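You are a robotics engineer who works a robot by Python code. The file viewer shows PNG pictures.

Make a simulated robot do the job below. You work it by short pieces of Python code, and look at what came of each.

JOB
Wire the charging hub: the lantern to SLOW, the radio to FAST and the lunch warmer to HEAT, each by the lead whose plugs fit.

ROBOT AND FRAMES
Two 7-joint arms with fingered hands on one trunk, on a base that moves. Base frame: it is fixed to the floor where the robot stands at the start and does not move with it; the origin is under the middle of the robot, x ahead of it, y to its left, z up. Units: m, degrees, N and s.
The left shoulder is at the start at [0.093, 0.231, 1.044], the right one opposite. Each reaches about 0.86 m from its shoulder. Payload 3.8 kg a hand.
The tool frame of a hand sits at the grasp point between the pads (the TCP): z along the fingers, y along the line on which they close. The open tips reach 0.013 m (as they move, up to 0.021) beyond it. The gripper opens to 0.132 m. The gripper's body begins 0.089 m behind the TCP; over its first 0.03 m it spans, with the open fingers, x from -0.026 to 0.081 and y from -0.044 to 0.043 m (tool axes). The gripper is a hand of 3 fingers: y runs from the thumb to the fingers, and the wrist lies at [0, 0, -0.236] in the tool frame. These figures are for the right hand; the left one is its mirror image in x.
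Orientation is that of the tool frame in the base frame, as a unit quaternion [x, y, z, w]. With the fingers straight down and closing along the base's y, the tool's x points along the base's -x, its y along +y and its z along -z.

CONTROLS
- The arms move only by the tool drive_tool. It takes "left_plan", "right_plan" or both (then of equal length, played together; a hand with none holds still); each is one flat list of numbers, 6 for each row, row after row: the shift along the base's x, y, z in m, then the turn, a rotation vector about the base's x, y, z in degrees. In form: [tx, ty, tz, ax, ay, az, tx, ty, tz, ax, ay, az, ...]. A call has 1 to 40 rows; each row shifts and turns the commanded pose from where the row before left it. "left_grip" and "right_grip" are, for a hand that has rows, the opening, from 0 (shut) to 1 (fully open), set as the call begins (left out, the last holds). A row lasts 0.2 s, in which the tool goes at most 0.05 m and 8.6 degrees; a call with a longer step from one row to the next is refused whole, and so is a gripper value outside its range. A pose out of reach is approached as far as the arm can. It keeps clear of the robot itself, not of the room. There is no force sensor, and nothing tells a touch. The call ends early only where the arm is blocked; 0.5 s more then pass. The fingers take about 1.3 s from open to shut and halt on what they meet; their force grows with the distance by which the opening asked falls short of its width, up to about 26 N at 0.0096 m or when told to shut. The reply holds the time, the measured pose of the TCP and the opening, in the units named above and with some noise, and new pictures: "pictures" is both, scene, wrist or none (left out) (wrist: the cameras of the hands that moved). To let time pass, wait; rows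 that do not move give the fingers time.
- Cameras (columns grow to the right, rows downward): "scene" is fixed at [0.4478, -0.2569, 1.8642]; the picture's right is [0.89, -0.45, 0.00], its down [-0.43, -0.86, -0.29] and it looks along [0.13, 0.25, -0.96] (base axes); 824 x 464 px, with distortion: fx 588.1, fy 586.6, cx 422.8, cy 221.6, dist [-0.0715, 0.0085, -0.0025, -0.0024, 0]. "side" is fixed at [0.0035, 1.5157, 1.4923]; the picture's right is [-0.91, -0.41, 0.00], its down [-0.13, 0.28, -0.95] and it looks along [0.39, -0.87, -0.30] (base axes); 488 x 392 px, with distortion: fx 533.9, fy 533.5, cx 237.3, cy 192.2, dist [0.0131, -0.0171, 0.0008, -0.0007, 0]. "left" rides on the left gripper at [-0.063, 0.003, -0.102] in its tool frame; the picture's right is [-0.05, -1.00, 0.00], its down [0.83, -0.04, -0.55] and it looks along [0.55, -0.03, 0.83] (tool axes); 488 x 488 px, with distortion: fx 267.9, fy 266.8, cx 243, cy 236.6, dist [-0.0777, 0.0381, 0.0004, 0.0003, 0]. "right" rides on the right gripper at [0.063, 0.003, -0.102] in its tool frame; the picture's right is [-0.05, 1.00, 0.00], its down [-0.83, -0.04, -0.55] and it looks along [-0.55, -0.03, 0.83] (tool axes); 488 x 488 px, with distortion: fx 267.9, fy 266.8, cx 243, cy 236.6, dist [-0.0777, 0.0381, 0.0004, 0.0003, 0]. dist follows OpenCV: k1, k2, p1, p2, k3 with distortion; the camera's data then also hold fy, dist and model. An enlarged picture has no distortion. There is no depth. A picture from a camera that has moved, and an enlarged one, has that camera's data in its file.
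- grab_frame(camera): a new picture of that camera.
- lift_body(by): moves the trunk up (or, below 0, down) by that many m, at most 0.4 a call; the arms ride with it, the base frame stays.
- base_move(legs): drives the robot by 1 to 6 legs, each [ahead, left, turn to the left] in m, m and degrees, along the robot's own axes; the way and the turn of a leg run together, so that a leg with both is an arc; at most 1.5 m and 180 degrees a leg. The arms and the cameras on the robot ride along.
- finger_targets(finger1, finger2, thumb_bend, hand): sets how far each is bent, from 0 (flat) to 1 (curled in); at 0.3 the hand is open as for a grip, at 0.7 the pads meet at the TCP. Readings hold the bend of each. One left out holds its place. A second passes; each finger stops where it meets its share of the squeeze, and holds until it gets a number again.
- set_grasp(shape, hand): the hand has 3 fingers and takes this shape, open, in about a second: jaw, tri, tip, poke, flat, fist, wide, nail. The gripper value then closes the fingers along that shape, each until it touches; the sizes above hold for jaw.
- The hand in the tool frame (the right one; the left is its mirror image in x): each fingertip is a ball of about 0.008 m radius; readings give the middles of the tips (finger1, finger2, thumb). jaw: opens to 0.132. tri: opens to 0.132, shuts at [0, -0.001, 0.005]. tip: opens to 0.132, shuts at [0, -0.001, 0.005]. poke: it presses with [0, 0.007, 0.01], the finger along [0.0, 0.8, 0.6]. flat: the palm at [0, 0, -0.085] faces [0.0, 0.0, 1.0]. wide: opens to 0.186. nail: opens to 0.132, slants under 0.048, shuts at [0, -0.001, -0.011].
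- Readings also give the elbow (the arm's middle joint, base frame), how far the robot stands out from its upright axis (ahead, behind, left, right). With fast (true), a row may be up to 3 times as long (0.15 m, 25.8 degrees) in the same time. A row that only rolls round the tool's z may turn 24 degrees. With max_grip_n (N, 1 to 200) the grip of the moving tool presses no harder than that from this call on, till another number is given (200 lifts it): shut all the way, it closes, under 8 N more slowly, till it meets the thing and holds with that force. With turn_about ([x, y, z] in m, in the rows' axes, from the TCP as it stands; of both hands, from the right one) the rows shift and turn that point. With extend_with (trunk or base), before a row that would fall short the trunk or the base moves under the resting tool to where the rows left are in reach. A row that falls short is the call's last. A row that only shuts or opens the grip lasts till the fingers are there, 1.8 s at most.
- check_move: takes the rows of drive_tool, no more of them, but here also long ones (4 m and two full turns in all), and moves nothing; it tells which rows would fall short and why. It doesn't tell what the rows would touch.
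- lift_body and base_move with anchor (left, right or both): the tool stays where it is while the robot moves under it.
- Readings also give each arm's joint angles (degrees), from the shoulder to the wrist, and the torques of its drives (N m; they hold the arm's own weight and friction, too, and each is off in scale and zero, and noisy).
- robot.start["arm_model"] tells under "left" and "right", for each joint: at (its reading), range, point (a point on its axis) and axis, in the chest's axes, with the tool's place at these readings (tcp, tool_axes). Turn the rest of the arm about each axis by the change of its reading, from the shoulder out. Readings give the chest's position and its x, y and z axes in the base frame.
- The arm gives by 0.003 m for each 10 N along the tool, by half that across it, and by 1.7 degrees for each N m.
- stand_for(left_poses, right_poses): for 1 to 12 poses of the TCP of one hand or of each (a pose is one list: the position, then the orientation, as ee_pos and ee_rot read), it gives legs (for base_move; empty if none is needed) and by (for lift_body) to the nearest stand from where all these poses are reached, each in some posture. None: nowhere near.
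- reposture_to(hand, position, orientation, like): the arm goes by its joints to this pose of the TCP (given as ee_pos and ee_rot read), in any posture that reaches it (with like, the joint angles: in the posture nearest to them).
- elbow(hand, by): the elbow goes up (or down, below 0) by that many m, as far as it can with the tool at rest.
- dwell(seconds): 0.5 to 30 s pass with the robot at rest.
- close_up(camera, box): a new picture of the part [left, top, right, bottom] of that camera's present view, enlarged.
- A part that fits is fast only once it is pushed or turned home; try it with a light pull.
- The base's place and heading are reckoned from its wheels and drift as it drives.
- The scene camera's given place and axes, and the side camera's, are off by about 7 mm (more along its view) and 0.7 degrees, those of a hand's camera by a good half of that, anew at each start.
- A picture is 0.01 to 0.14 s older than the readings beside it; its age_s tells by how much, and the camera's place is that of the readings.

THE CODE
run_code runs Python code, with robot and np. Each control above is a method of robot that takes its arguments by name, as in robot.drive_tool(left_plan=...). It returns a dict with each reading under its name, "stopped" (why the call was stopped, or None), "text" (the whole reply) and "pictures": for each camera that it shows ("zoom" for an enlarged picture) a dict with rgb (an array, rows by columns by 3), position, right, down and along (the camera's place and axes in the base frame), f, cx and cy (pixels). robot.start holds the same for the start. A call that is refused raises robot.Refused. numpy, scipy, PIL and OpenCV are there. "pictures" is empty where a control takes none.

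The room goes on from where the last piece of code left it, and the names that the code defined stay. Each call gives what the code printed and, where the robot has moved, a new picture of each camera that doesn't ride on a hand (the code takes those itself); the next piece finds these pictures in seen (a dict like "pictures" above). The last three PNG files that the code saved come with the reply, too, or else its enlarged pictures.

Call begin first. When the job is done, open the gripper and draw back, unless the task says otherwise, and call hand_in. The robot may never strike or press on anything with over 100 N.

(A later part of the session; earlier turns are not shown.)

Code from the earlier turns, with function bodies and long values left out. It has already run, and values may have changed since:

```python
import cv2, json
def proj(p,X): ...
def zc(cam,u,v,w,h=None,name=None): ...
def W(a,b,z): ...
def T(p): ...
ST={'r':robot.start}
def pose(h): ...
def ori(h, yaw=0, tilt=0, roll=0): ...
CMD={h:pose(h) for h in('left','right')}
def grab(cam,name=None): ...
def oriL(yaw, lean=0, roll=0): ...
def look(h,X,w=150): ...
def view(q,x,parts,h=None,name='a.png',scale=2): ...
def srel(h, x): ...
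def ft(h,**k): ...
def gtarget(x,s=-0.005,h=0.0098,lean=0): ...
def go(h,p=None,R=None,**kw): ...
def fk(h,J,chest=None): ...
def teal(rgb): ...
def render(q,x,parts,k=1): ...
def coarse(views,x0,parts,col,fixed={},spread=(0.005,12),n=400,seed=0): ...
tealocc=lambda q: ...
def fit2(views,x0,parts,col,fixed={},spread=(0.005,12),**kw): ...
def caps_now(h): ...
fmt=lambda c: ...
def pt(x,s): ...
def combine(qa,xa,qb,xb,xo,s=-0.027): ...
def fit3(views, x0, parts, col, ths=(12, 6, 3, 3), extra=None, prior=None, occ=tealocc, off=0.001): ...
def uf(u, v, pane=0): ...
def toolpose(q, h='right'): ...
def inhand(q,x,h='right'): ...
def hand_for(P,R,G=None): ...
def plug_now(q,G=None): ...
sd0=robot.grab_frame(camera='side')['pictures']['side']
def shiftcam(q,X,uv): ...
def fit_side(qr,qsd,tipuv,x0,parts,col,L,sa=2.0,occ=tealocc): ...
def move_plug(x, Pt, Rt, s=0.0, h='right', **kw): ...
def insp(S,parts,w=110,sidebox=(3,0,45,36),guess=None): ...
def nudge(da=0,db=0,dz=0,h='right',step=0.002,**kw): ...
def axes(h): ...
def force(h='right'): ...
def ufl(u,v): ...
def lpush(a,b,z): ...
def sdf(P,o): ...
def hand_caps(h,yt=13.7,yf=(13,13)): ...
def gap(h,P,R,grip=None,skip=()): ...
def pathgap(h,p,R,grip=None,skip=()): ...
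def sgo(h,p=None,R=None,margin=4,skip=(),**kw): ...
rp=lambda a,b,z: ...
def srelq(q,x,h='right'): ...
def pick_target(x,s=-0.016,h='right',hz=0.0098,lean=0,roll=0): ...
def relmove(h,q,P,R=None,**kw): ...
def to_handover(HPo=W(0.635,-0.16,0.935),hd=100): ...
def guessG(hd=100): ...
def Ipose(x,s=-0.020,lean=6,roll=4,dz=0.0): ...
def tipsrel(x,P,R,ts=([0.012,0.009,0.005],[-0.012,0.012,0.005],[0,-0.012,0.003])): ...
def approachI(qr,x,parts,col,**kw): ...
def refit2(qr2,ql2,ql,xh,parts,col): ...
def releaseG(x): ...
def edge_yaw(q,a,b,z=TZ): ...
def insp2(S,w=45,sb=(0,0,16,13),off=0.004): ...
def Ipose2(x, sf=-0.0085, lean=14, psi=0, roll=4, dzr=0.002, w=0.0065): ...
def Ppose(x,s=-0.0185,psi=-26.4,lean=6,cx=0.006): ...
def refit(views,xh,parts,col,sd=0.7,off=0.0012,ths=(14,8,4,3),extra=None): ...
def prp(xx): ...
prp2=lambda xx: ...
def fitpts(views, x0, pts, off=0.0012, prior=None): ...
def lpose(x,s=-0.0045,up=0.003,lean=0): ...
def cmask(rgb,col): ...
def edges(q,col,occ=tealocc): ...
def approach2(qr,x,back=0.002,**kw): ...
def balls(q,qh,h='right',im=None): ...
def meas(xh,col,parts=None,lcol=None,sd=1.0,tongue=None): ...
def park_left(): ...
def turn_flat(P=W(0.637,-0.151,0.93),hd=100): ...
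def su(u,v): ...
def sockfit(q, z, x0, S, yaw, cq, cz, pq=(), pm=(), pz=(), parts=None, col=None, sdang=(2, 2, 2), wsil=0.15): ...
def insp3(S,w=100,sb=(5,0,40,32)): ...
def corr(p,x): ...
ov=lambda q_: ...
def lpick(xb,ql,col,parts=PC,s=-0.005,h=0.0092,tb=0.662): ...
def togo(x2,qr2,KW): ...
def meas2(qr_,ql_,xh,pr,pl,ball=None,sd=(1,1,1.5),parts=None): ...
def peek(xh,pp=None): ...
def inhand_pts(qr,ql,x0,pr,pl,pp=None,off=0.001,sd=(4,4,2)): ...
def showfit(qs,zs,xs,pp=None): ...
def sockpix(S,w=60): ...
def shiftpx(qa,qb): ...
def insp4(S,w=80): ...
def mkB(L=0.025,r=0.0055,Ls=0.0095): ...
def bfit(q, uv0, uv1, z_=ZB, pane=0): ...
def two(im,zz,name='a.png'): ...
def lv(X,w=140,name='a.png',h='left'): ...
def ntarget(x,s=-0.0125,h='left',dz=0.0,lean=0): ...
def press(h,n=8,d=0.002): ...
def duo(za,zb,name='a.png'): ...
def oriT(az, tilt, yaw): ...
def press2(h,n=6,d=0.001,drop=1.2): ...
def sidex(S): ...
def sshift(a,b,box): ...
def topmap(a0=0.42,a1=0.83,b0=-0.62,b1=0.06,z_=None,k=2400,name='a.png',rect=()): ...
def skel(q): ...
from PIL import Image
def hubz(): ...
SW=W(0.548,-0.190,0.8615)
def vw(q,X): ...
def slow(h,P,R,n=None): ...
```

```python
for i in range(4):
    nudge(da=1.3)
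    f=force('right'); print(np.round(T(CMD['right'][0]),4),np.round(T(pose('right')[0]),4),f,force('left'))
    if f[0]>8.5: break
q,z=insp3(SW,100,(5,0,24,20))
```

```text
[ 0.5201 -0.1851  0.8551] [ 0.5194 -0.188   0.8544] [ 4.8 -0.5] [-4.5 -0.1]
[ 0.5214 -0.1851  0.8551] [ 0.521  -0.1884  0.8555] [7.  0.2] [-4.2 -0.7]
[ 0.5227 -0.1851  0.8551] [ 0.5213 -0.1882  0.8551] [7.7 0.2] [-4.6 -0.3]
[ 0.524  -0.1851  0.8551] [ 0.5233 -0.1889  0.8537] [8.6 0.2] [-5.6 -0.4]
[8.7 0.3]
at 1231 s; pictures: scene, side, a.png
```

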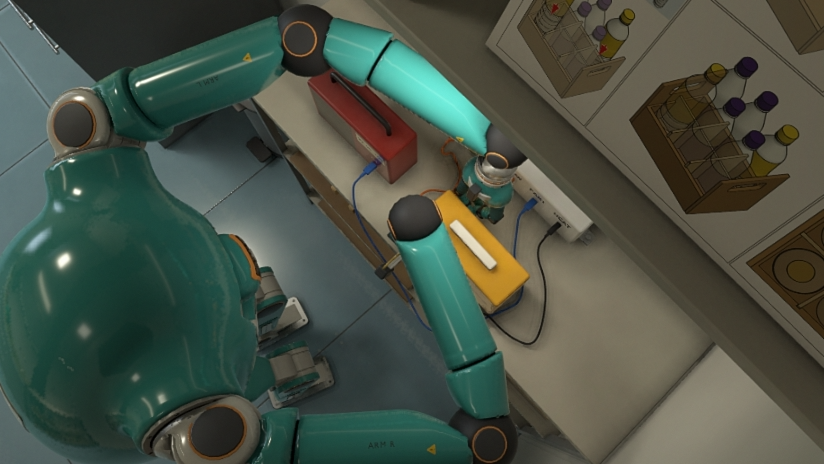

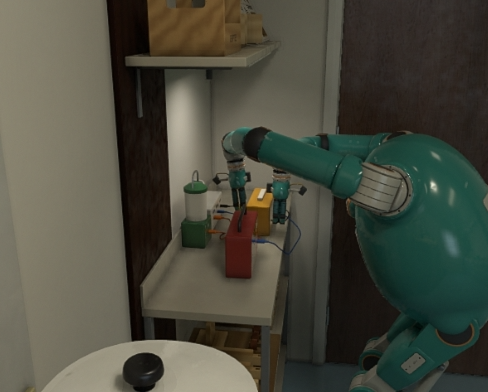

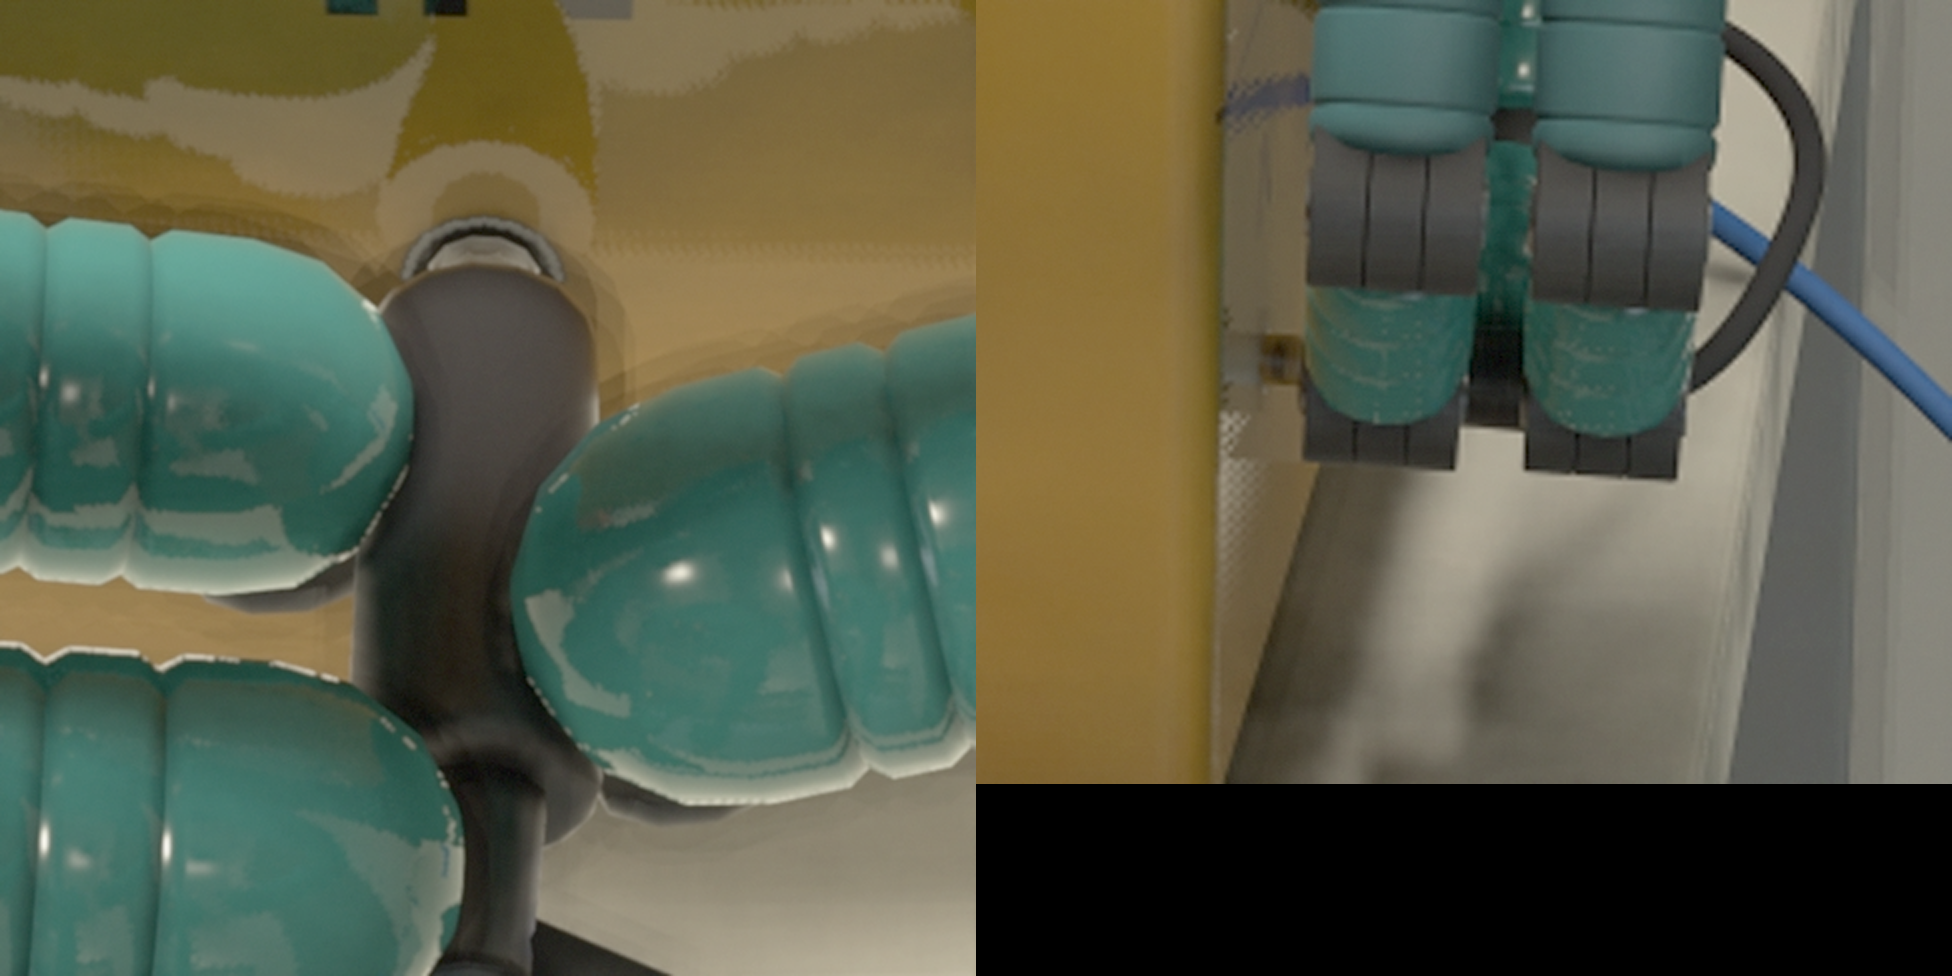

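```python
go('right',grip=0,max_grip_n=18)
print(force('right'),ST['r']['right_fingertips'])
for i in range(2):
    nudge(da=1.3)
    f=force('right'); print(np.round(T(CMD['right'][0]),4),np.round(T(pose('right')[0]),4),f,force('left'))
    if f[0]>12: break
q,z=insp3(SW,100,(5,0,24,20))
```

```text
right T [ 0.5234 -0.1889  0.8537] err mm [-0.6 -3.9 -1.4] rot err [-0.1  0.3  0.1] open 0.0017 J [94.9, 50.7, -61.7, 117.3, 82.6, -96.2, -23.2] elbow [ 0.392 -0.459  1.06 ] stopped None
[8.8 0.5] [[0.013, 0.0071, -0.0109], [-0.0115, 0.0088, -0.0103], [-0.0002, -0.0116, -0.0122]]
[ 0.5253 -0.1851  0.8551] [ 0.5237 -0.1883  0.8547] [9.9 0.3] [-6.7 -0.2]
[ 0.5266 -0.1851  0.8551] [ 0.5243 -0.1882  0.8545] [10.7  0.4] [-7.2 -0.3]
[8.  0.4]
at 1233 s; pictures: scene, side, a.png
```

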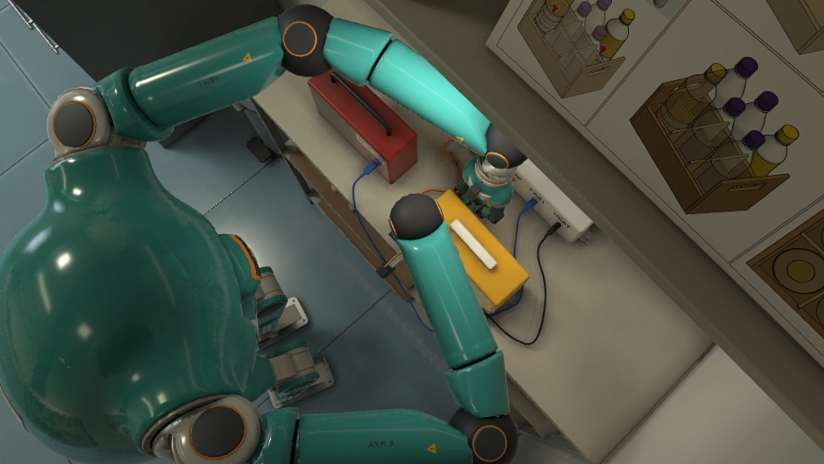

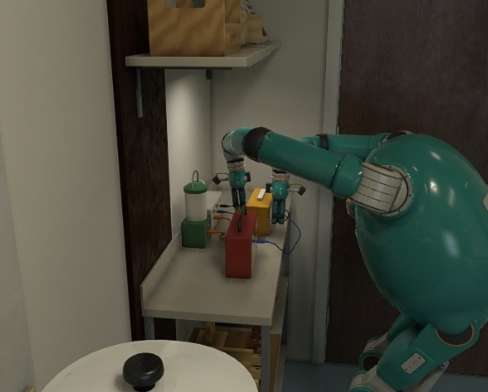

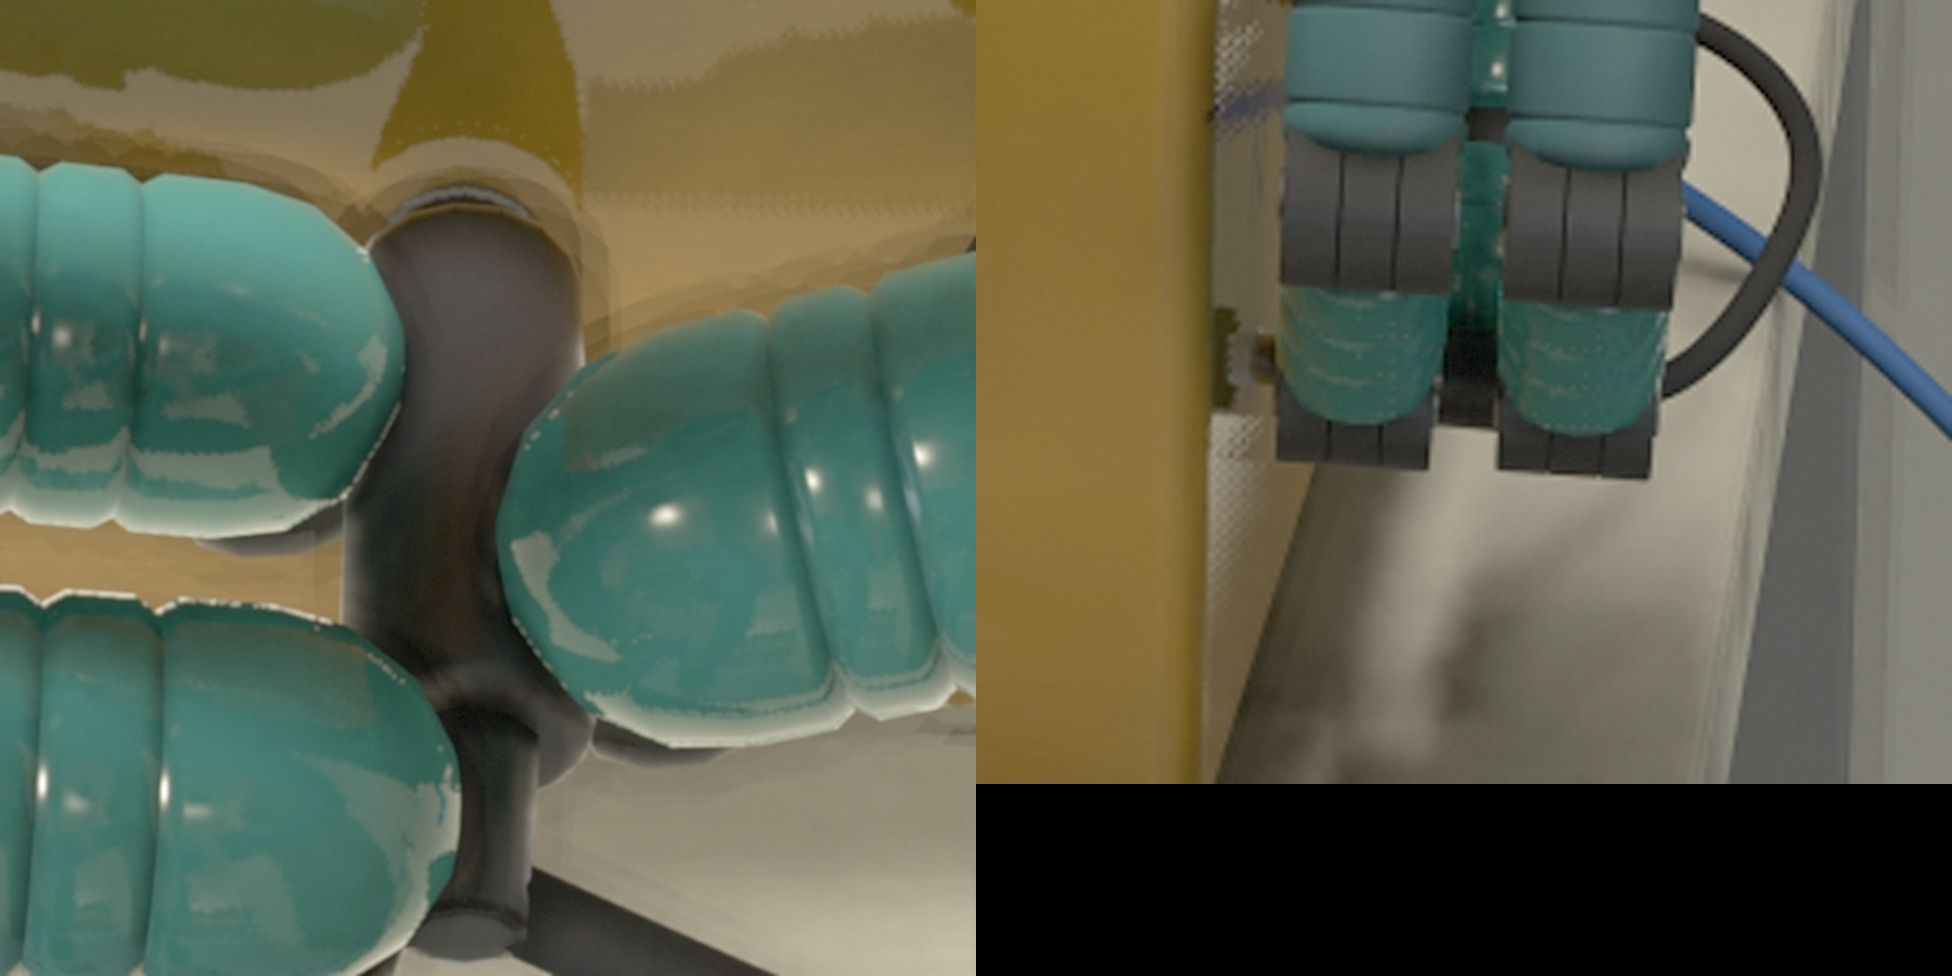

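```python
for i in range(3):
    nudge(da=1.2)
    f=force('right'); print(np.round(T(CMD['right'][0]),4),np.round(T(pose('right')[0]),4),f,force('left'))
    if f[0]>12: break
q,z=insp3(SW,100,(5,0,24,20))
```

```text
[ 0.5278 -0.1851  0.8551] [ 0.5261 -0.1896  0.8554] [ 8.7 -0.4] [-6.6 -0.1]
[ 0.529  -0.1851  0.8551] [ 0.5298 -0.1888  0.8559] [10.5  0.3] [-7.  -0.3]
[ 0.5302 -0.1851  0.8551] [ 0.5301 -0.1884  0.8552] [13.2  0.1] [-9.3 -0.2]
[12.1  0.5]
at 1235 s; pictures: scene, side, a.png
```

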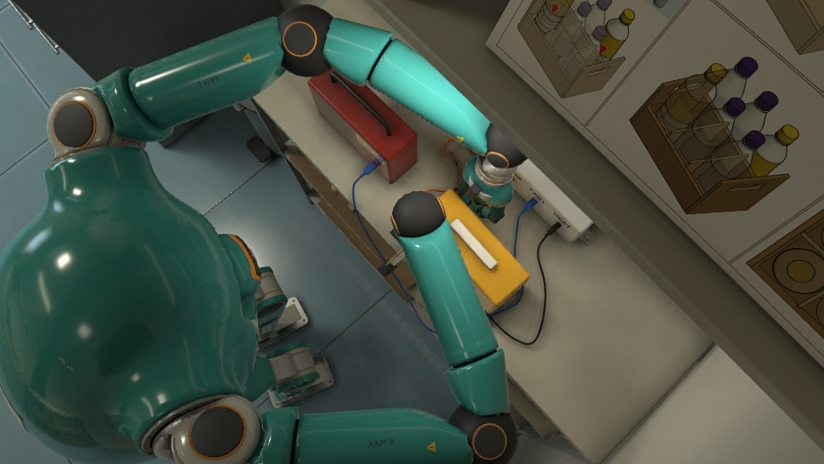

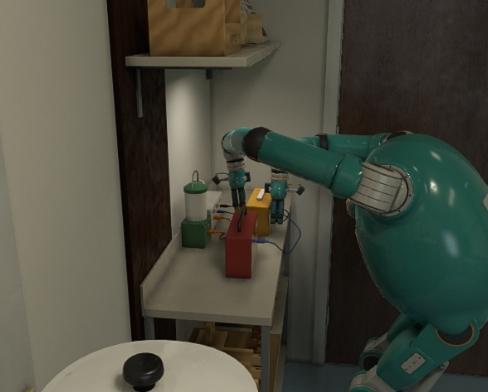

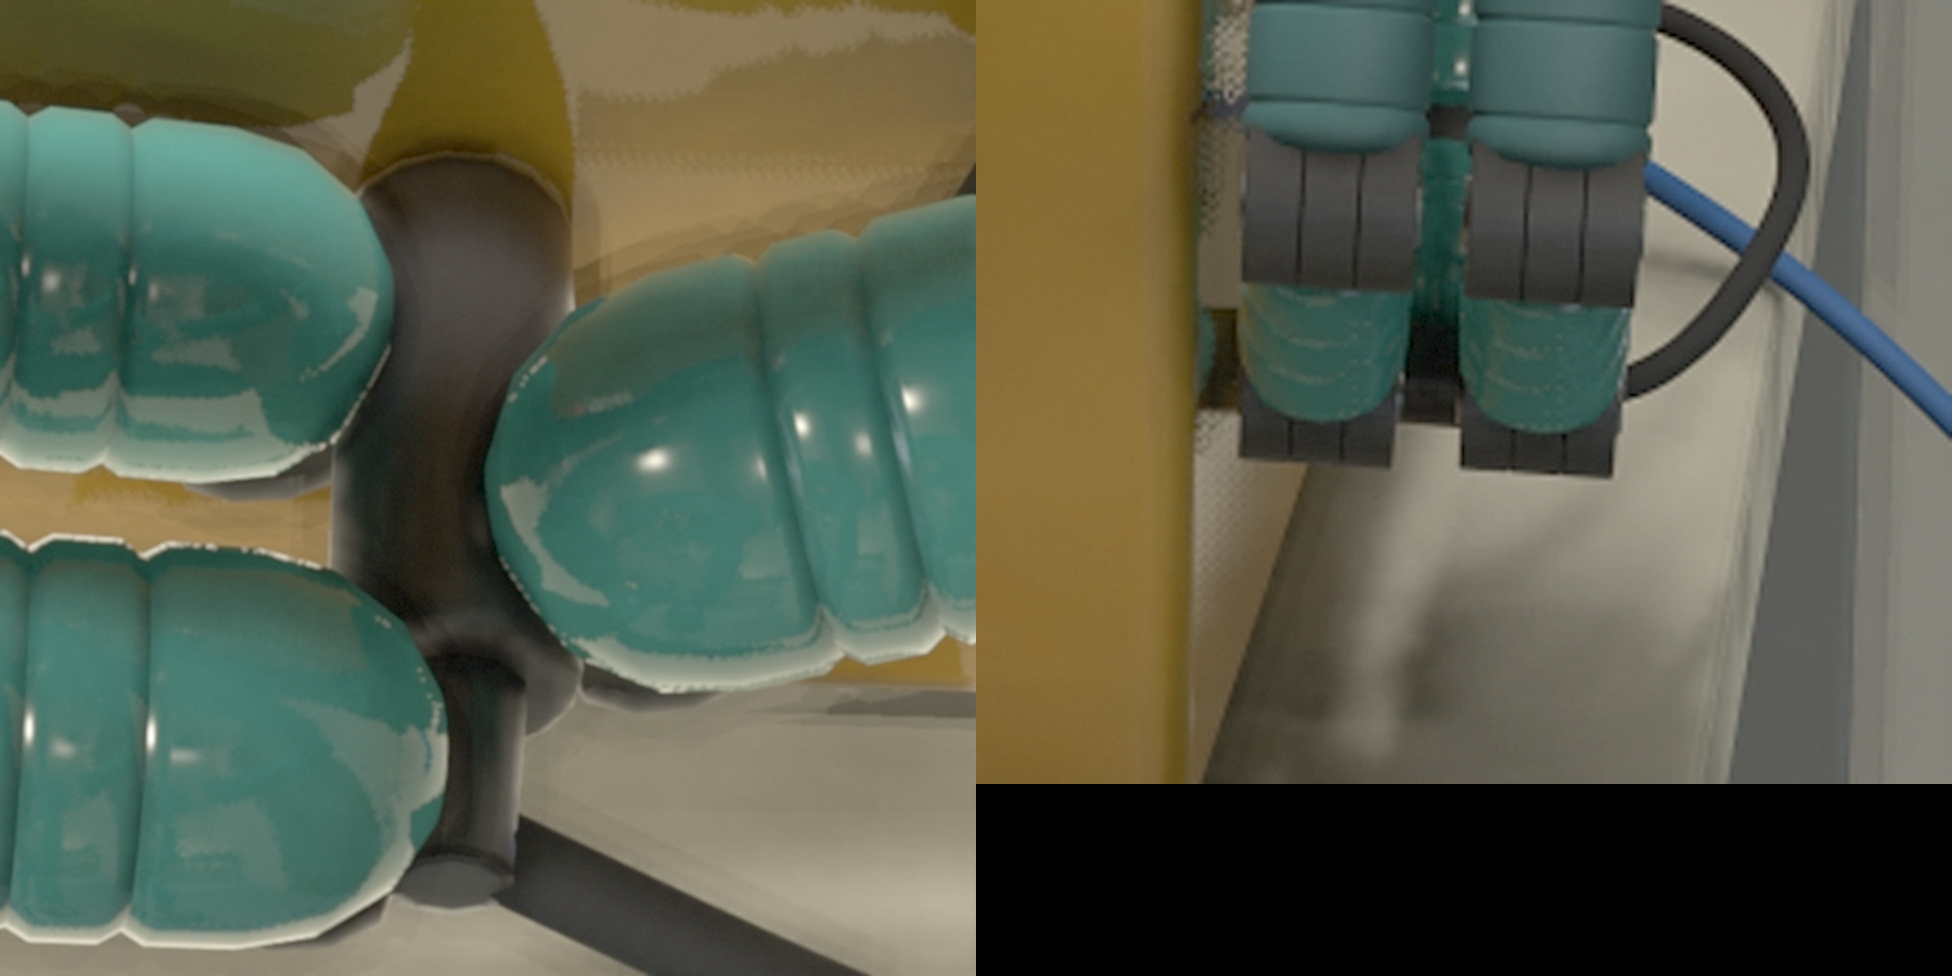

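```python
nudge(da=-2.5); print(force('right'),force('left'))
nudge(da=2,h='left'); nudge(da=-1.5); print(force('right'),force('left'))
nudge(da=8,h='left'); print(force('right'),force('left'))
for i in range(7):
    nudge(da=-1.0)
    f=force('right'); print(np.round(T(CMD['right'][0]),4),np.round(T(pose('right')[0]),4),f)
    if f[0]<-2.8: break
q,z=insp3(SW,100,(5,0,24,20))
```

```text
[ 4.8 -1.1] [-8.2 -0.2]
[ 0.6 -1.9] [-4.6  0.4]
[-1.6 -2.3] [-0.7  0.1]
[ 0.5252 -0.1851  0.8551] [ 0.5285 -0.1884  0.8555] [-3.6 -1.4]
[-3.8 -1.8]
at 1239 s; pictures: scene, side, a.png
```

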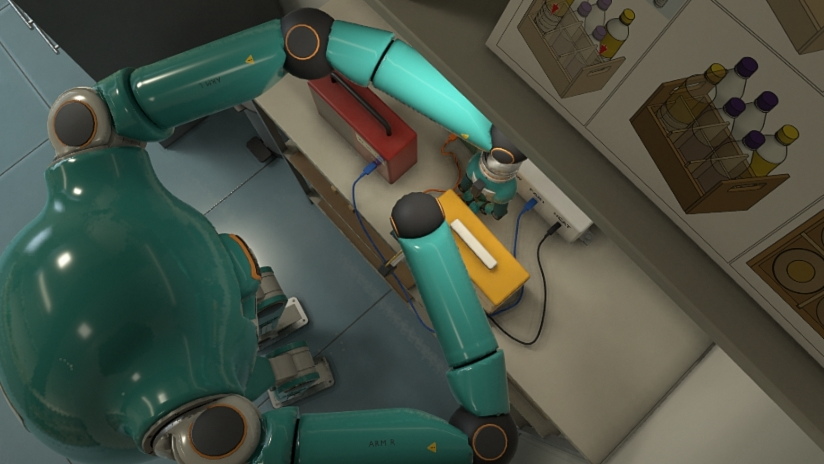

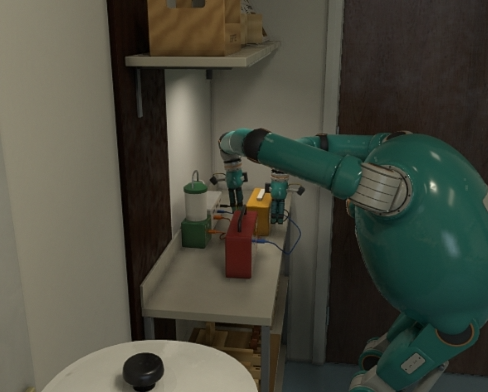

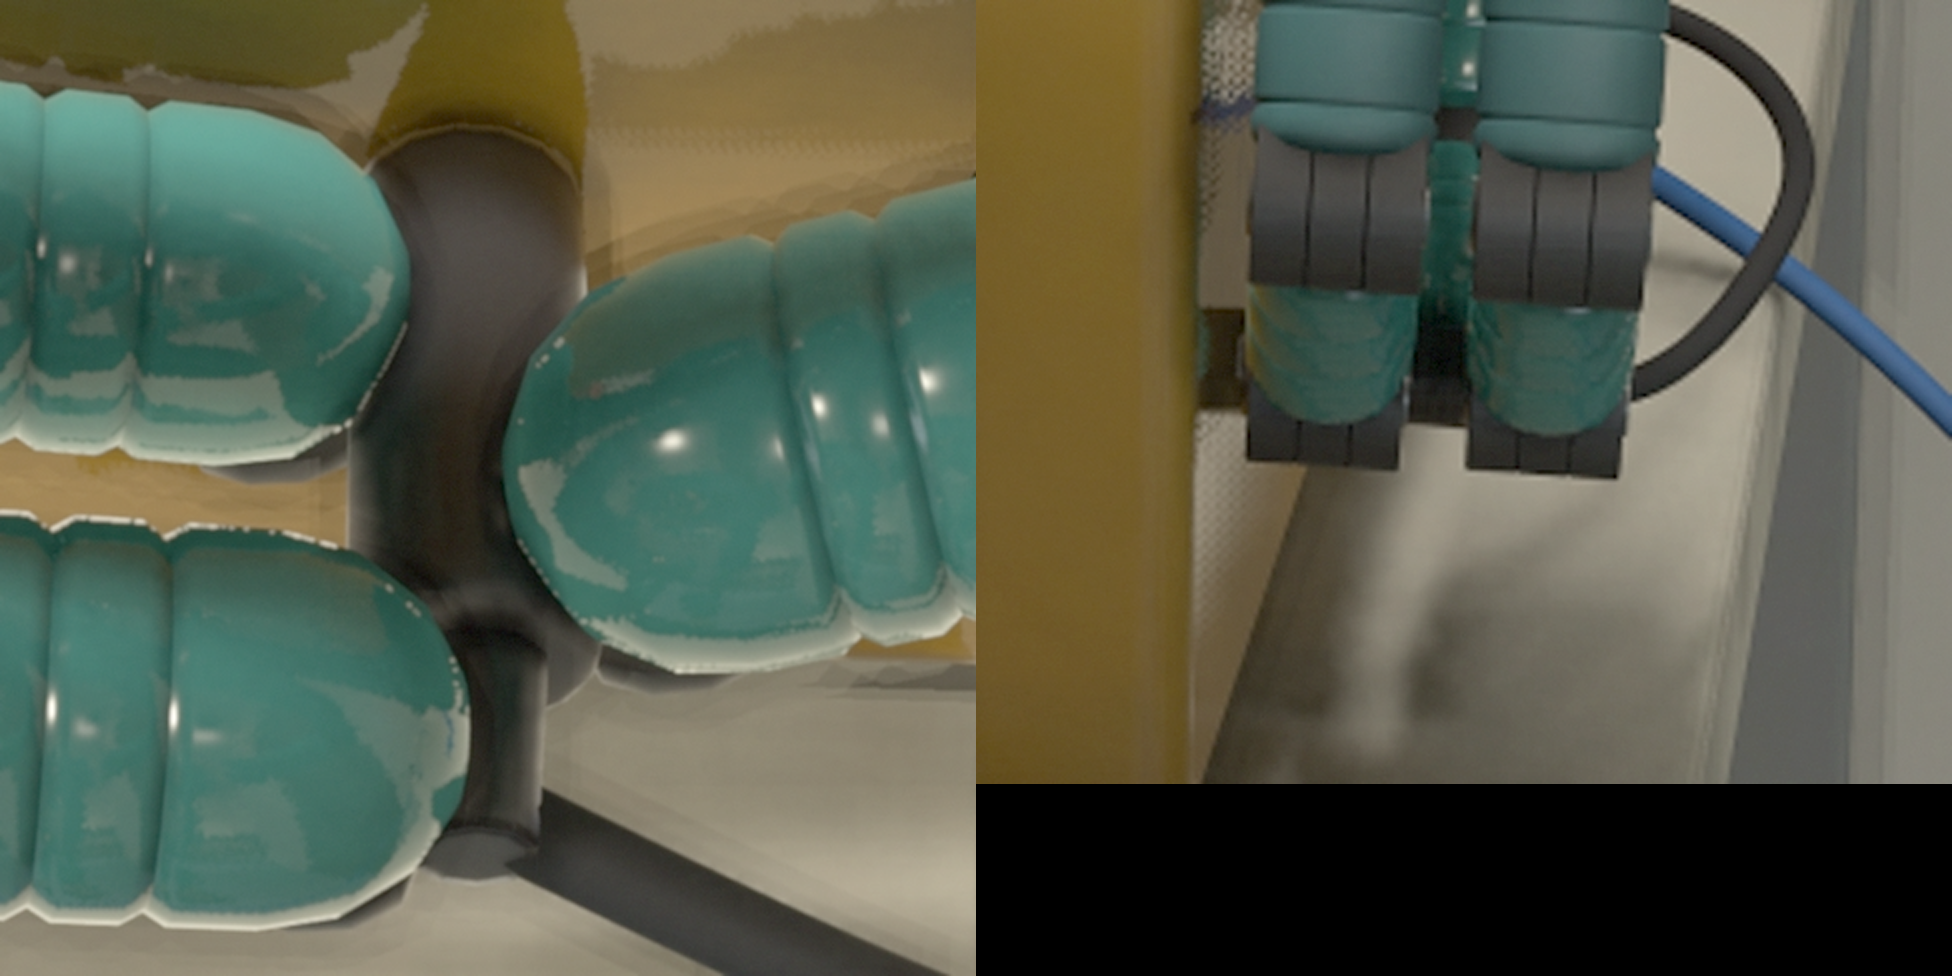

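```python
nudge(da=1.8); print(force('right'))
go('right',grip=0.18,max_grip_n=5)
nudge(da=-2.5)
q,z=insp3(SW,130,(5,0,24,20)); 
nudge(dz=30,da=-2,step=0.006); print(force('right'))
nudge(dz=25,da=-30,step=0.01)
qq=look('right',SW,150); view(qq,None,[],name='b.png')
zz=zc('side',*[int(t) for t in proj(sd0,W(0.53,-0.19,0.8615))[:2]],30,24,name='c.png')
```

```text
[-0.9 -1.5]
right T [ 0.5283 -0.1886  0.8555] err mm [ 1.3 -3.5  0.4] rot err [-0.2  0.3  0.2] open 0.0229 J [95.0, 50.3, -61.7, 116.2, 82.3, -96.2, -24.1] elbow [ 0.39  -0.456  1.058] stopped None
[ 0.4 -0.8]
[ 0.  -1.1]
at 1244 s; pictures: scene, side, a.png, b.png, c.png
```

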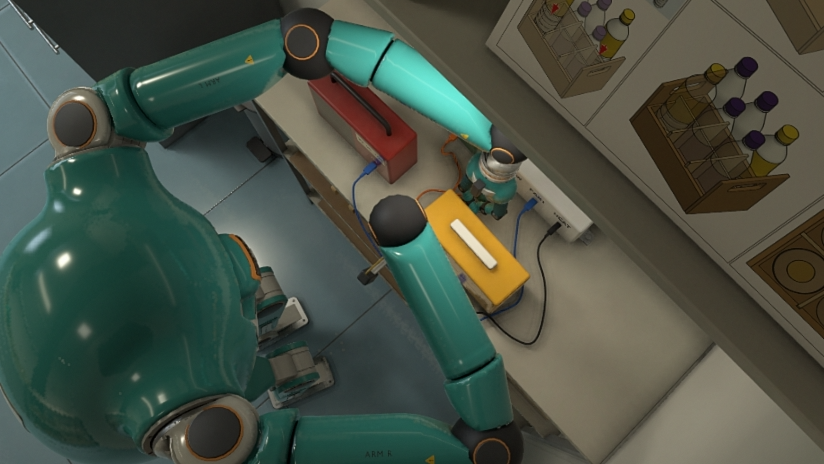

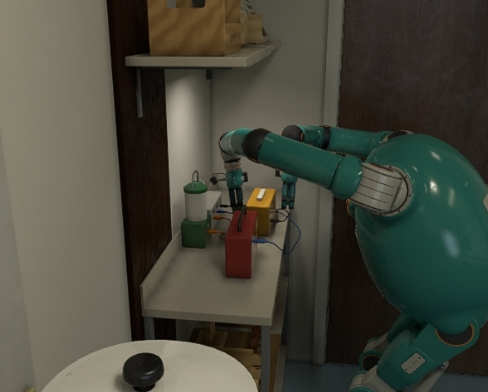

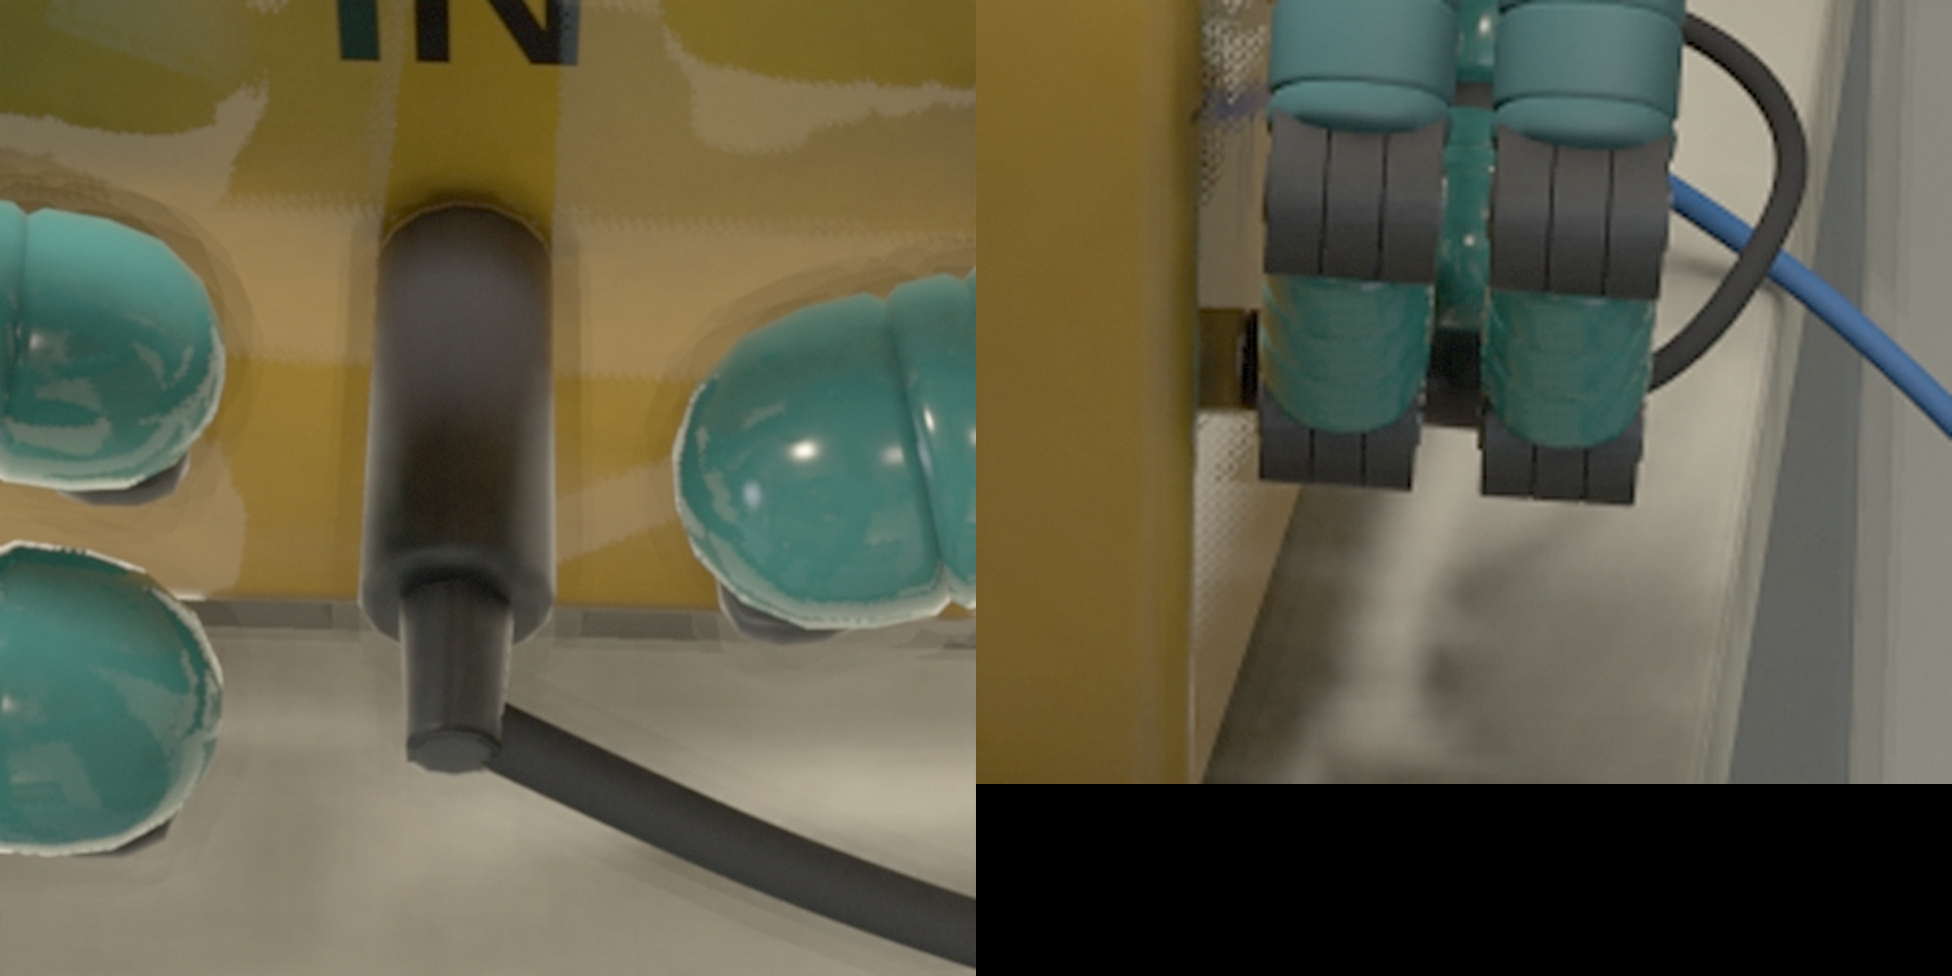

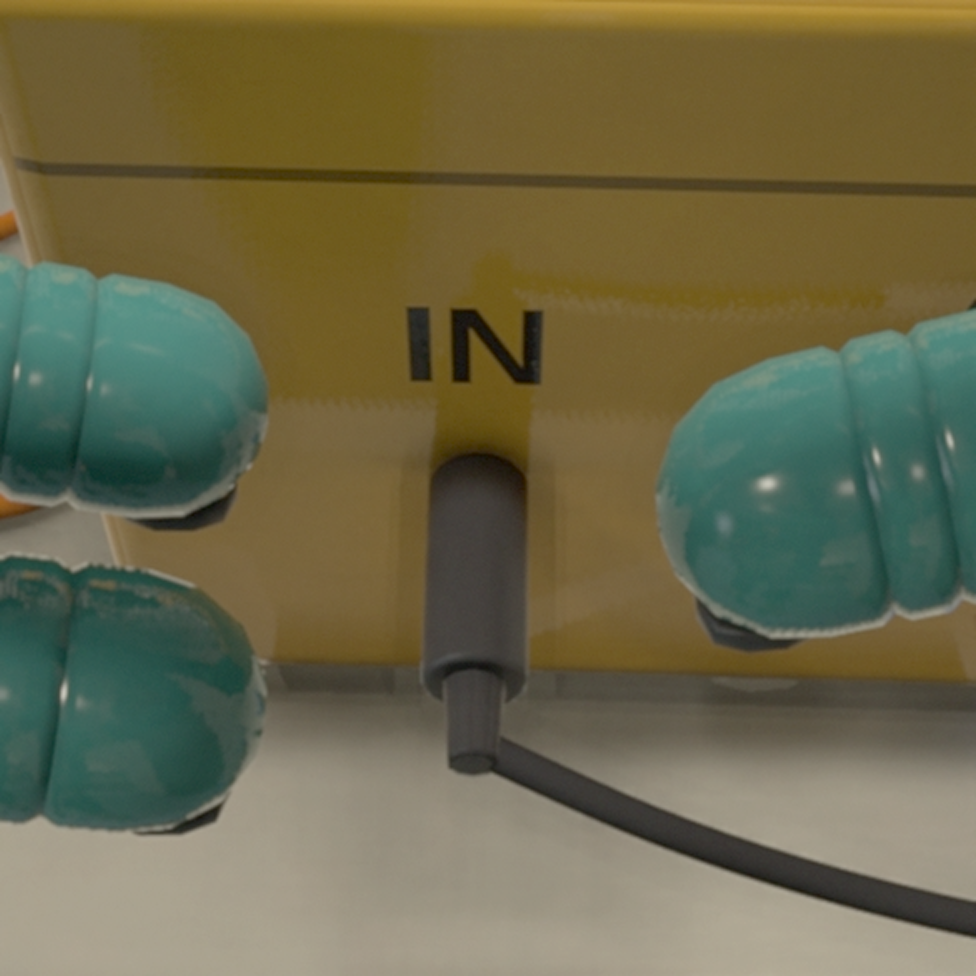

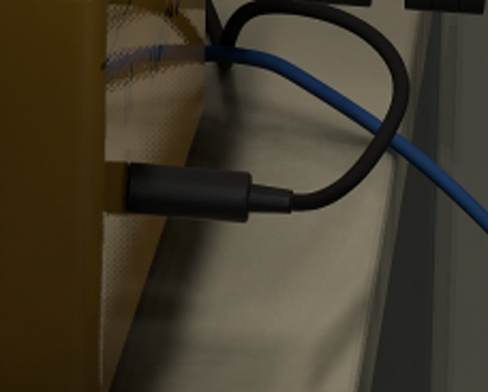

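```python
nudge(dz=40,da=-30,step=0.015)
sgo('right',W(0.44,-0.32,0.97),ori('right',15))
sgo('right',W(0.42,-0.44,0.98),ori('right',30))
nudge(dz=110,h='left',step=0.015)
sgo('left',W(0.62,-0.11,1.06),oriL(150,4))
sgo('left',W(0.53,0.0,1.07),oriL(105))
p_now=grab('scene'); p_st=robot.start['pictures']['scene']
def rectify(p,z_,a0=0.5,a1=0.80,b0=-0.42,b1=-0.06,k=2400):
    aa,bb=np.meshgrid(np.arange(a1,a0,-1/k),np.arange(b1,b0,-1/k),indexing='ij')
    o=W(0,0,z_); ea=W(1,0,z_)-o; eb=W(0,1,z_)-o
    X=o+aa[...,None]*ea+bb[...,None]*eb
    d=X-p['position']; x=d@p['right']/(d@p['along']); y=d@p['down']/(d@p['along'])
    k1,k2,p1,p2,k3=p['dist']; r2=x*x+y*y; s=1+k1*r2+k2*r2**2
    xd=x*s+2*p1*x*y+p2*(r2+2*x*x); yd=y*s+p1*(r2+2*y*y)+2*p2*x*y
    return cv2.remap(p['rgb'],(xd*p['f']+p['cx']).astype('f4'),(yd*p.get('fy',p['f'])+p['cy']).astype('f4'),cv2.INTER_CUBIC)
A0=rectify(p_st,0.92); A1=rectify(p_now,0.92)
Image.fromarray(np.hstack([A0,A1])).save('a.png')
topmap(rect=[((0.647,-0.24,2),(0,255,0))],name='b.png')
```

```text
right T [ 0.4437 -0.3227  0.9667] err mm [ 3.7 -2.7 -3.3] rot err [-0.3  0.3  0.3] open 0.023 J [95.2, 81.9, -46.6, 127.9, 106.5, -101.2, -48.8] elbow [ 0.258 -0.548  1.143] stopped None
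right T [ 0.4192 -0.4447  0.9792] err mm [-0.8 -4.7 -0.8] rot err [-0.4  0.2  0. ] open 0.023 J [84.3, 102.8, -43.2, 120.5, 108.8, -96.0, -90.9] elbow [ 0.154 -0.564  1.176] stopped None
left T [ 0.6193 -0.1086  1.0588] err mm [-0.7  1.4 -1.2] rot err [-0.3 -0.3  0.2] open 0.0001 J [141.2, 43.1, -92.7, 78.3, -56.3, 92.6, -42.2] elbow [0.546 0.168 1.278] stopped None
left T [ 0.5301 -0.0004  1.0672] err mm [ 0.1 -0.4 -2.8] rot err [-0.8  0.  -0.2] open 0.0001 J [141.9, 66.9, -82.4, 115.3, -56.4, 91.2, -71.0] elbow [0.528 0.3   1.278] stopped None
at 1253 s; pictures: scene, side, a.png, b.png
```

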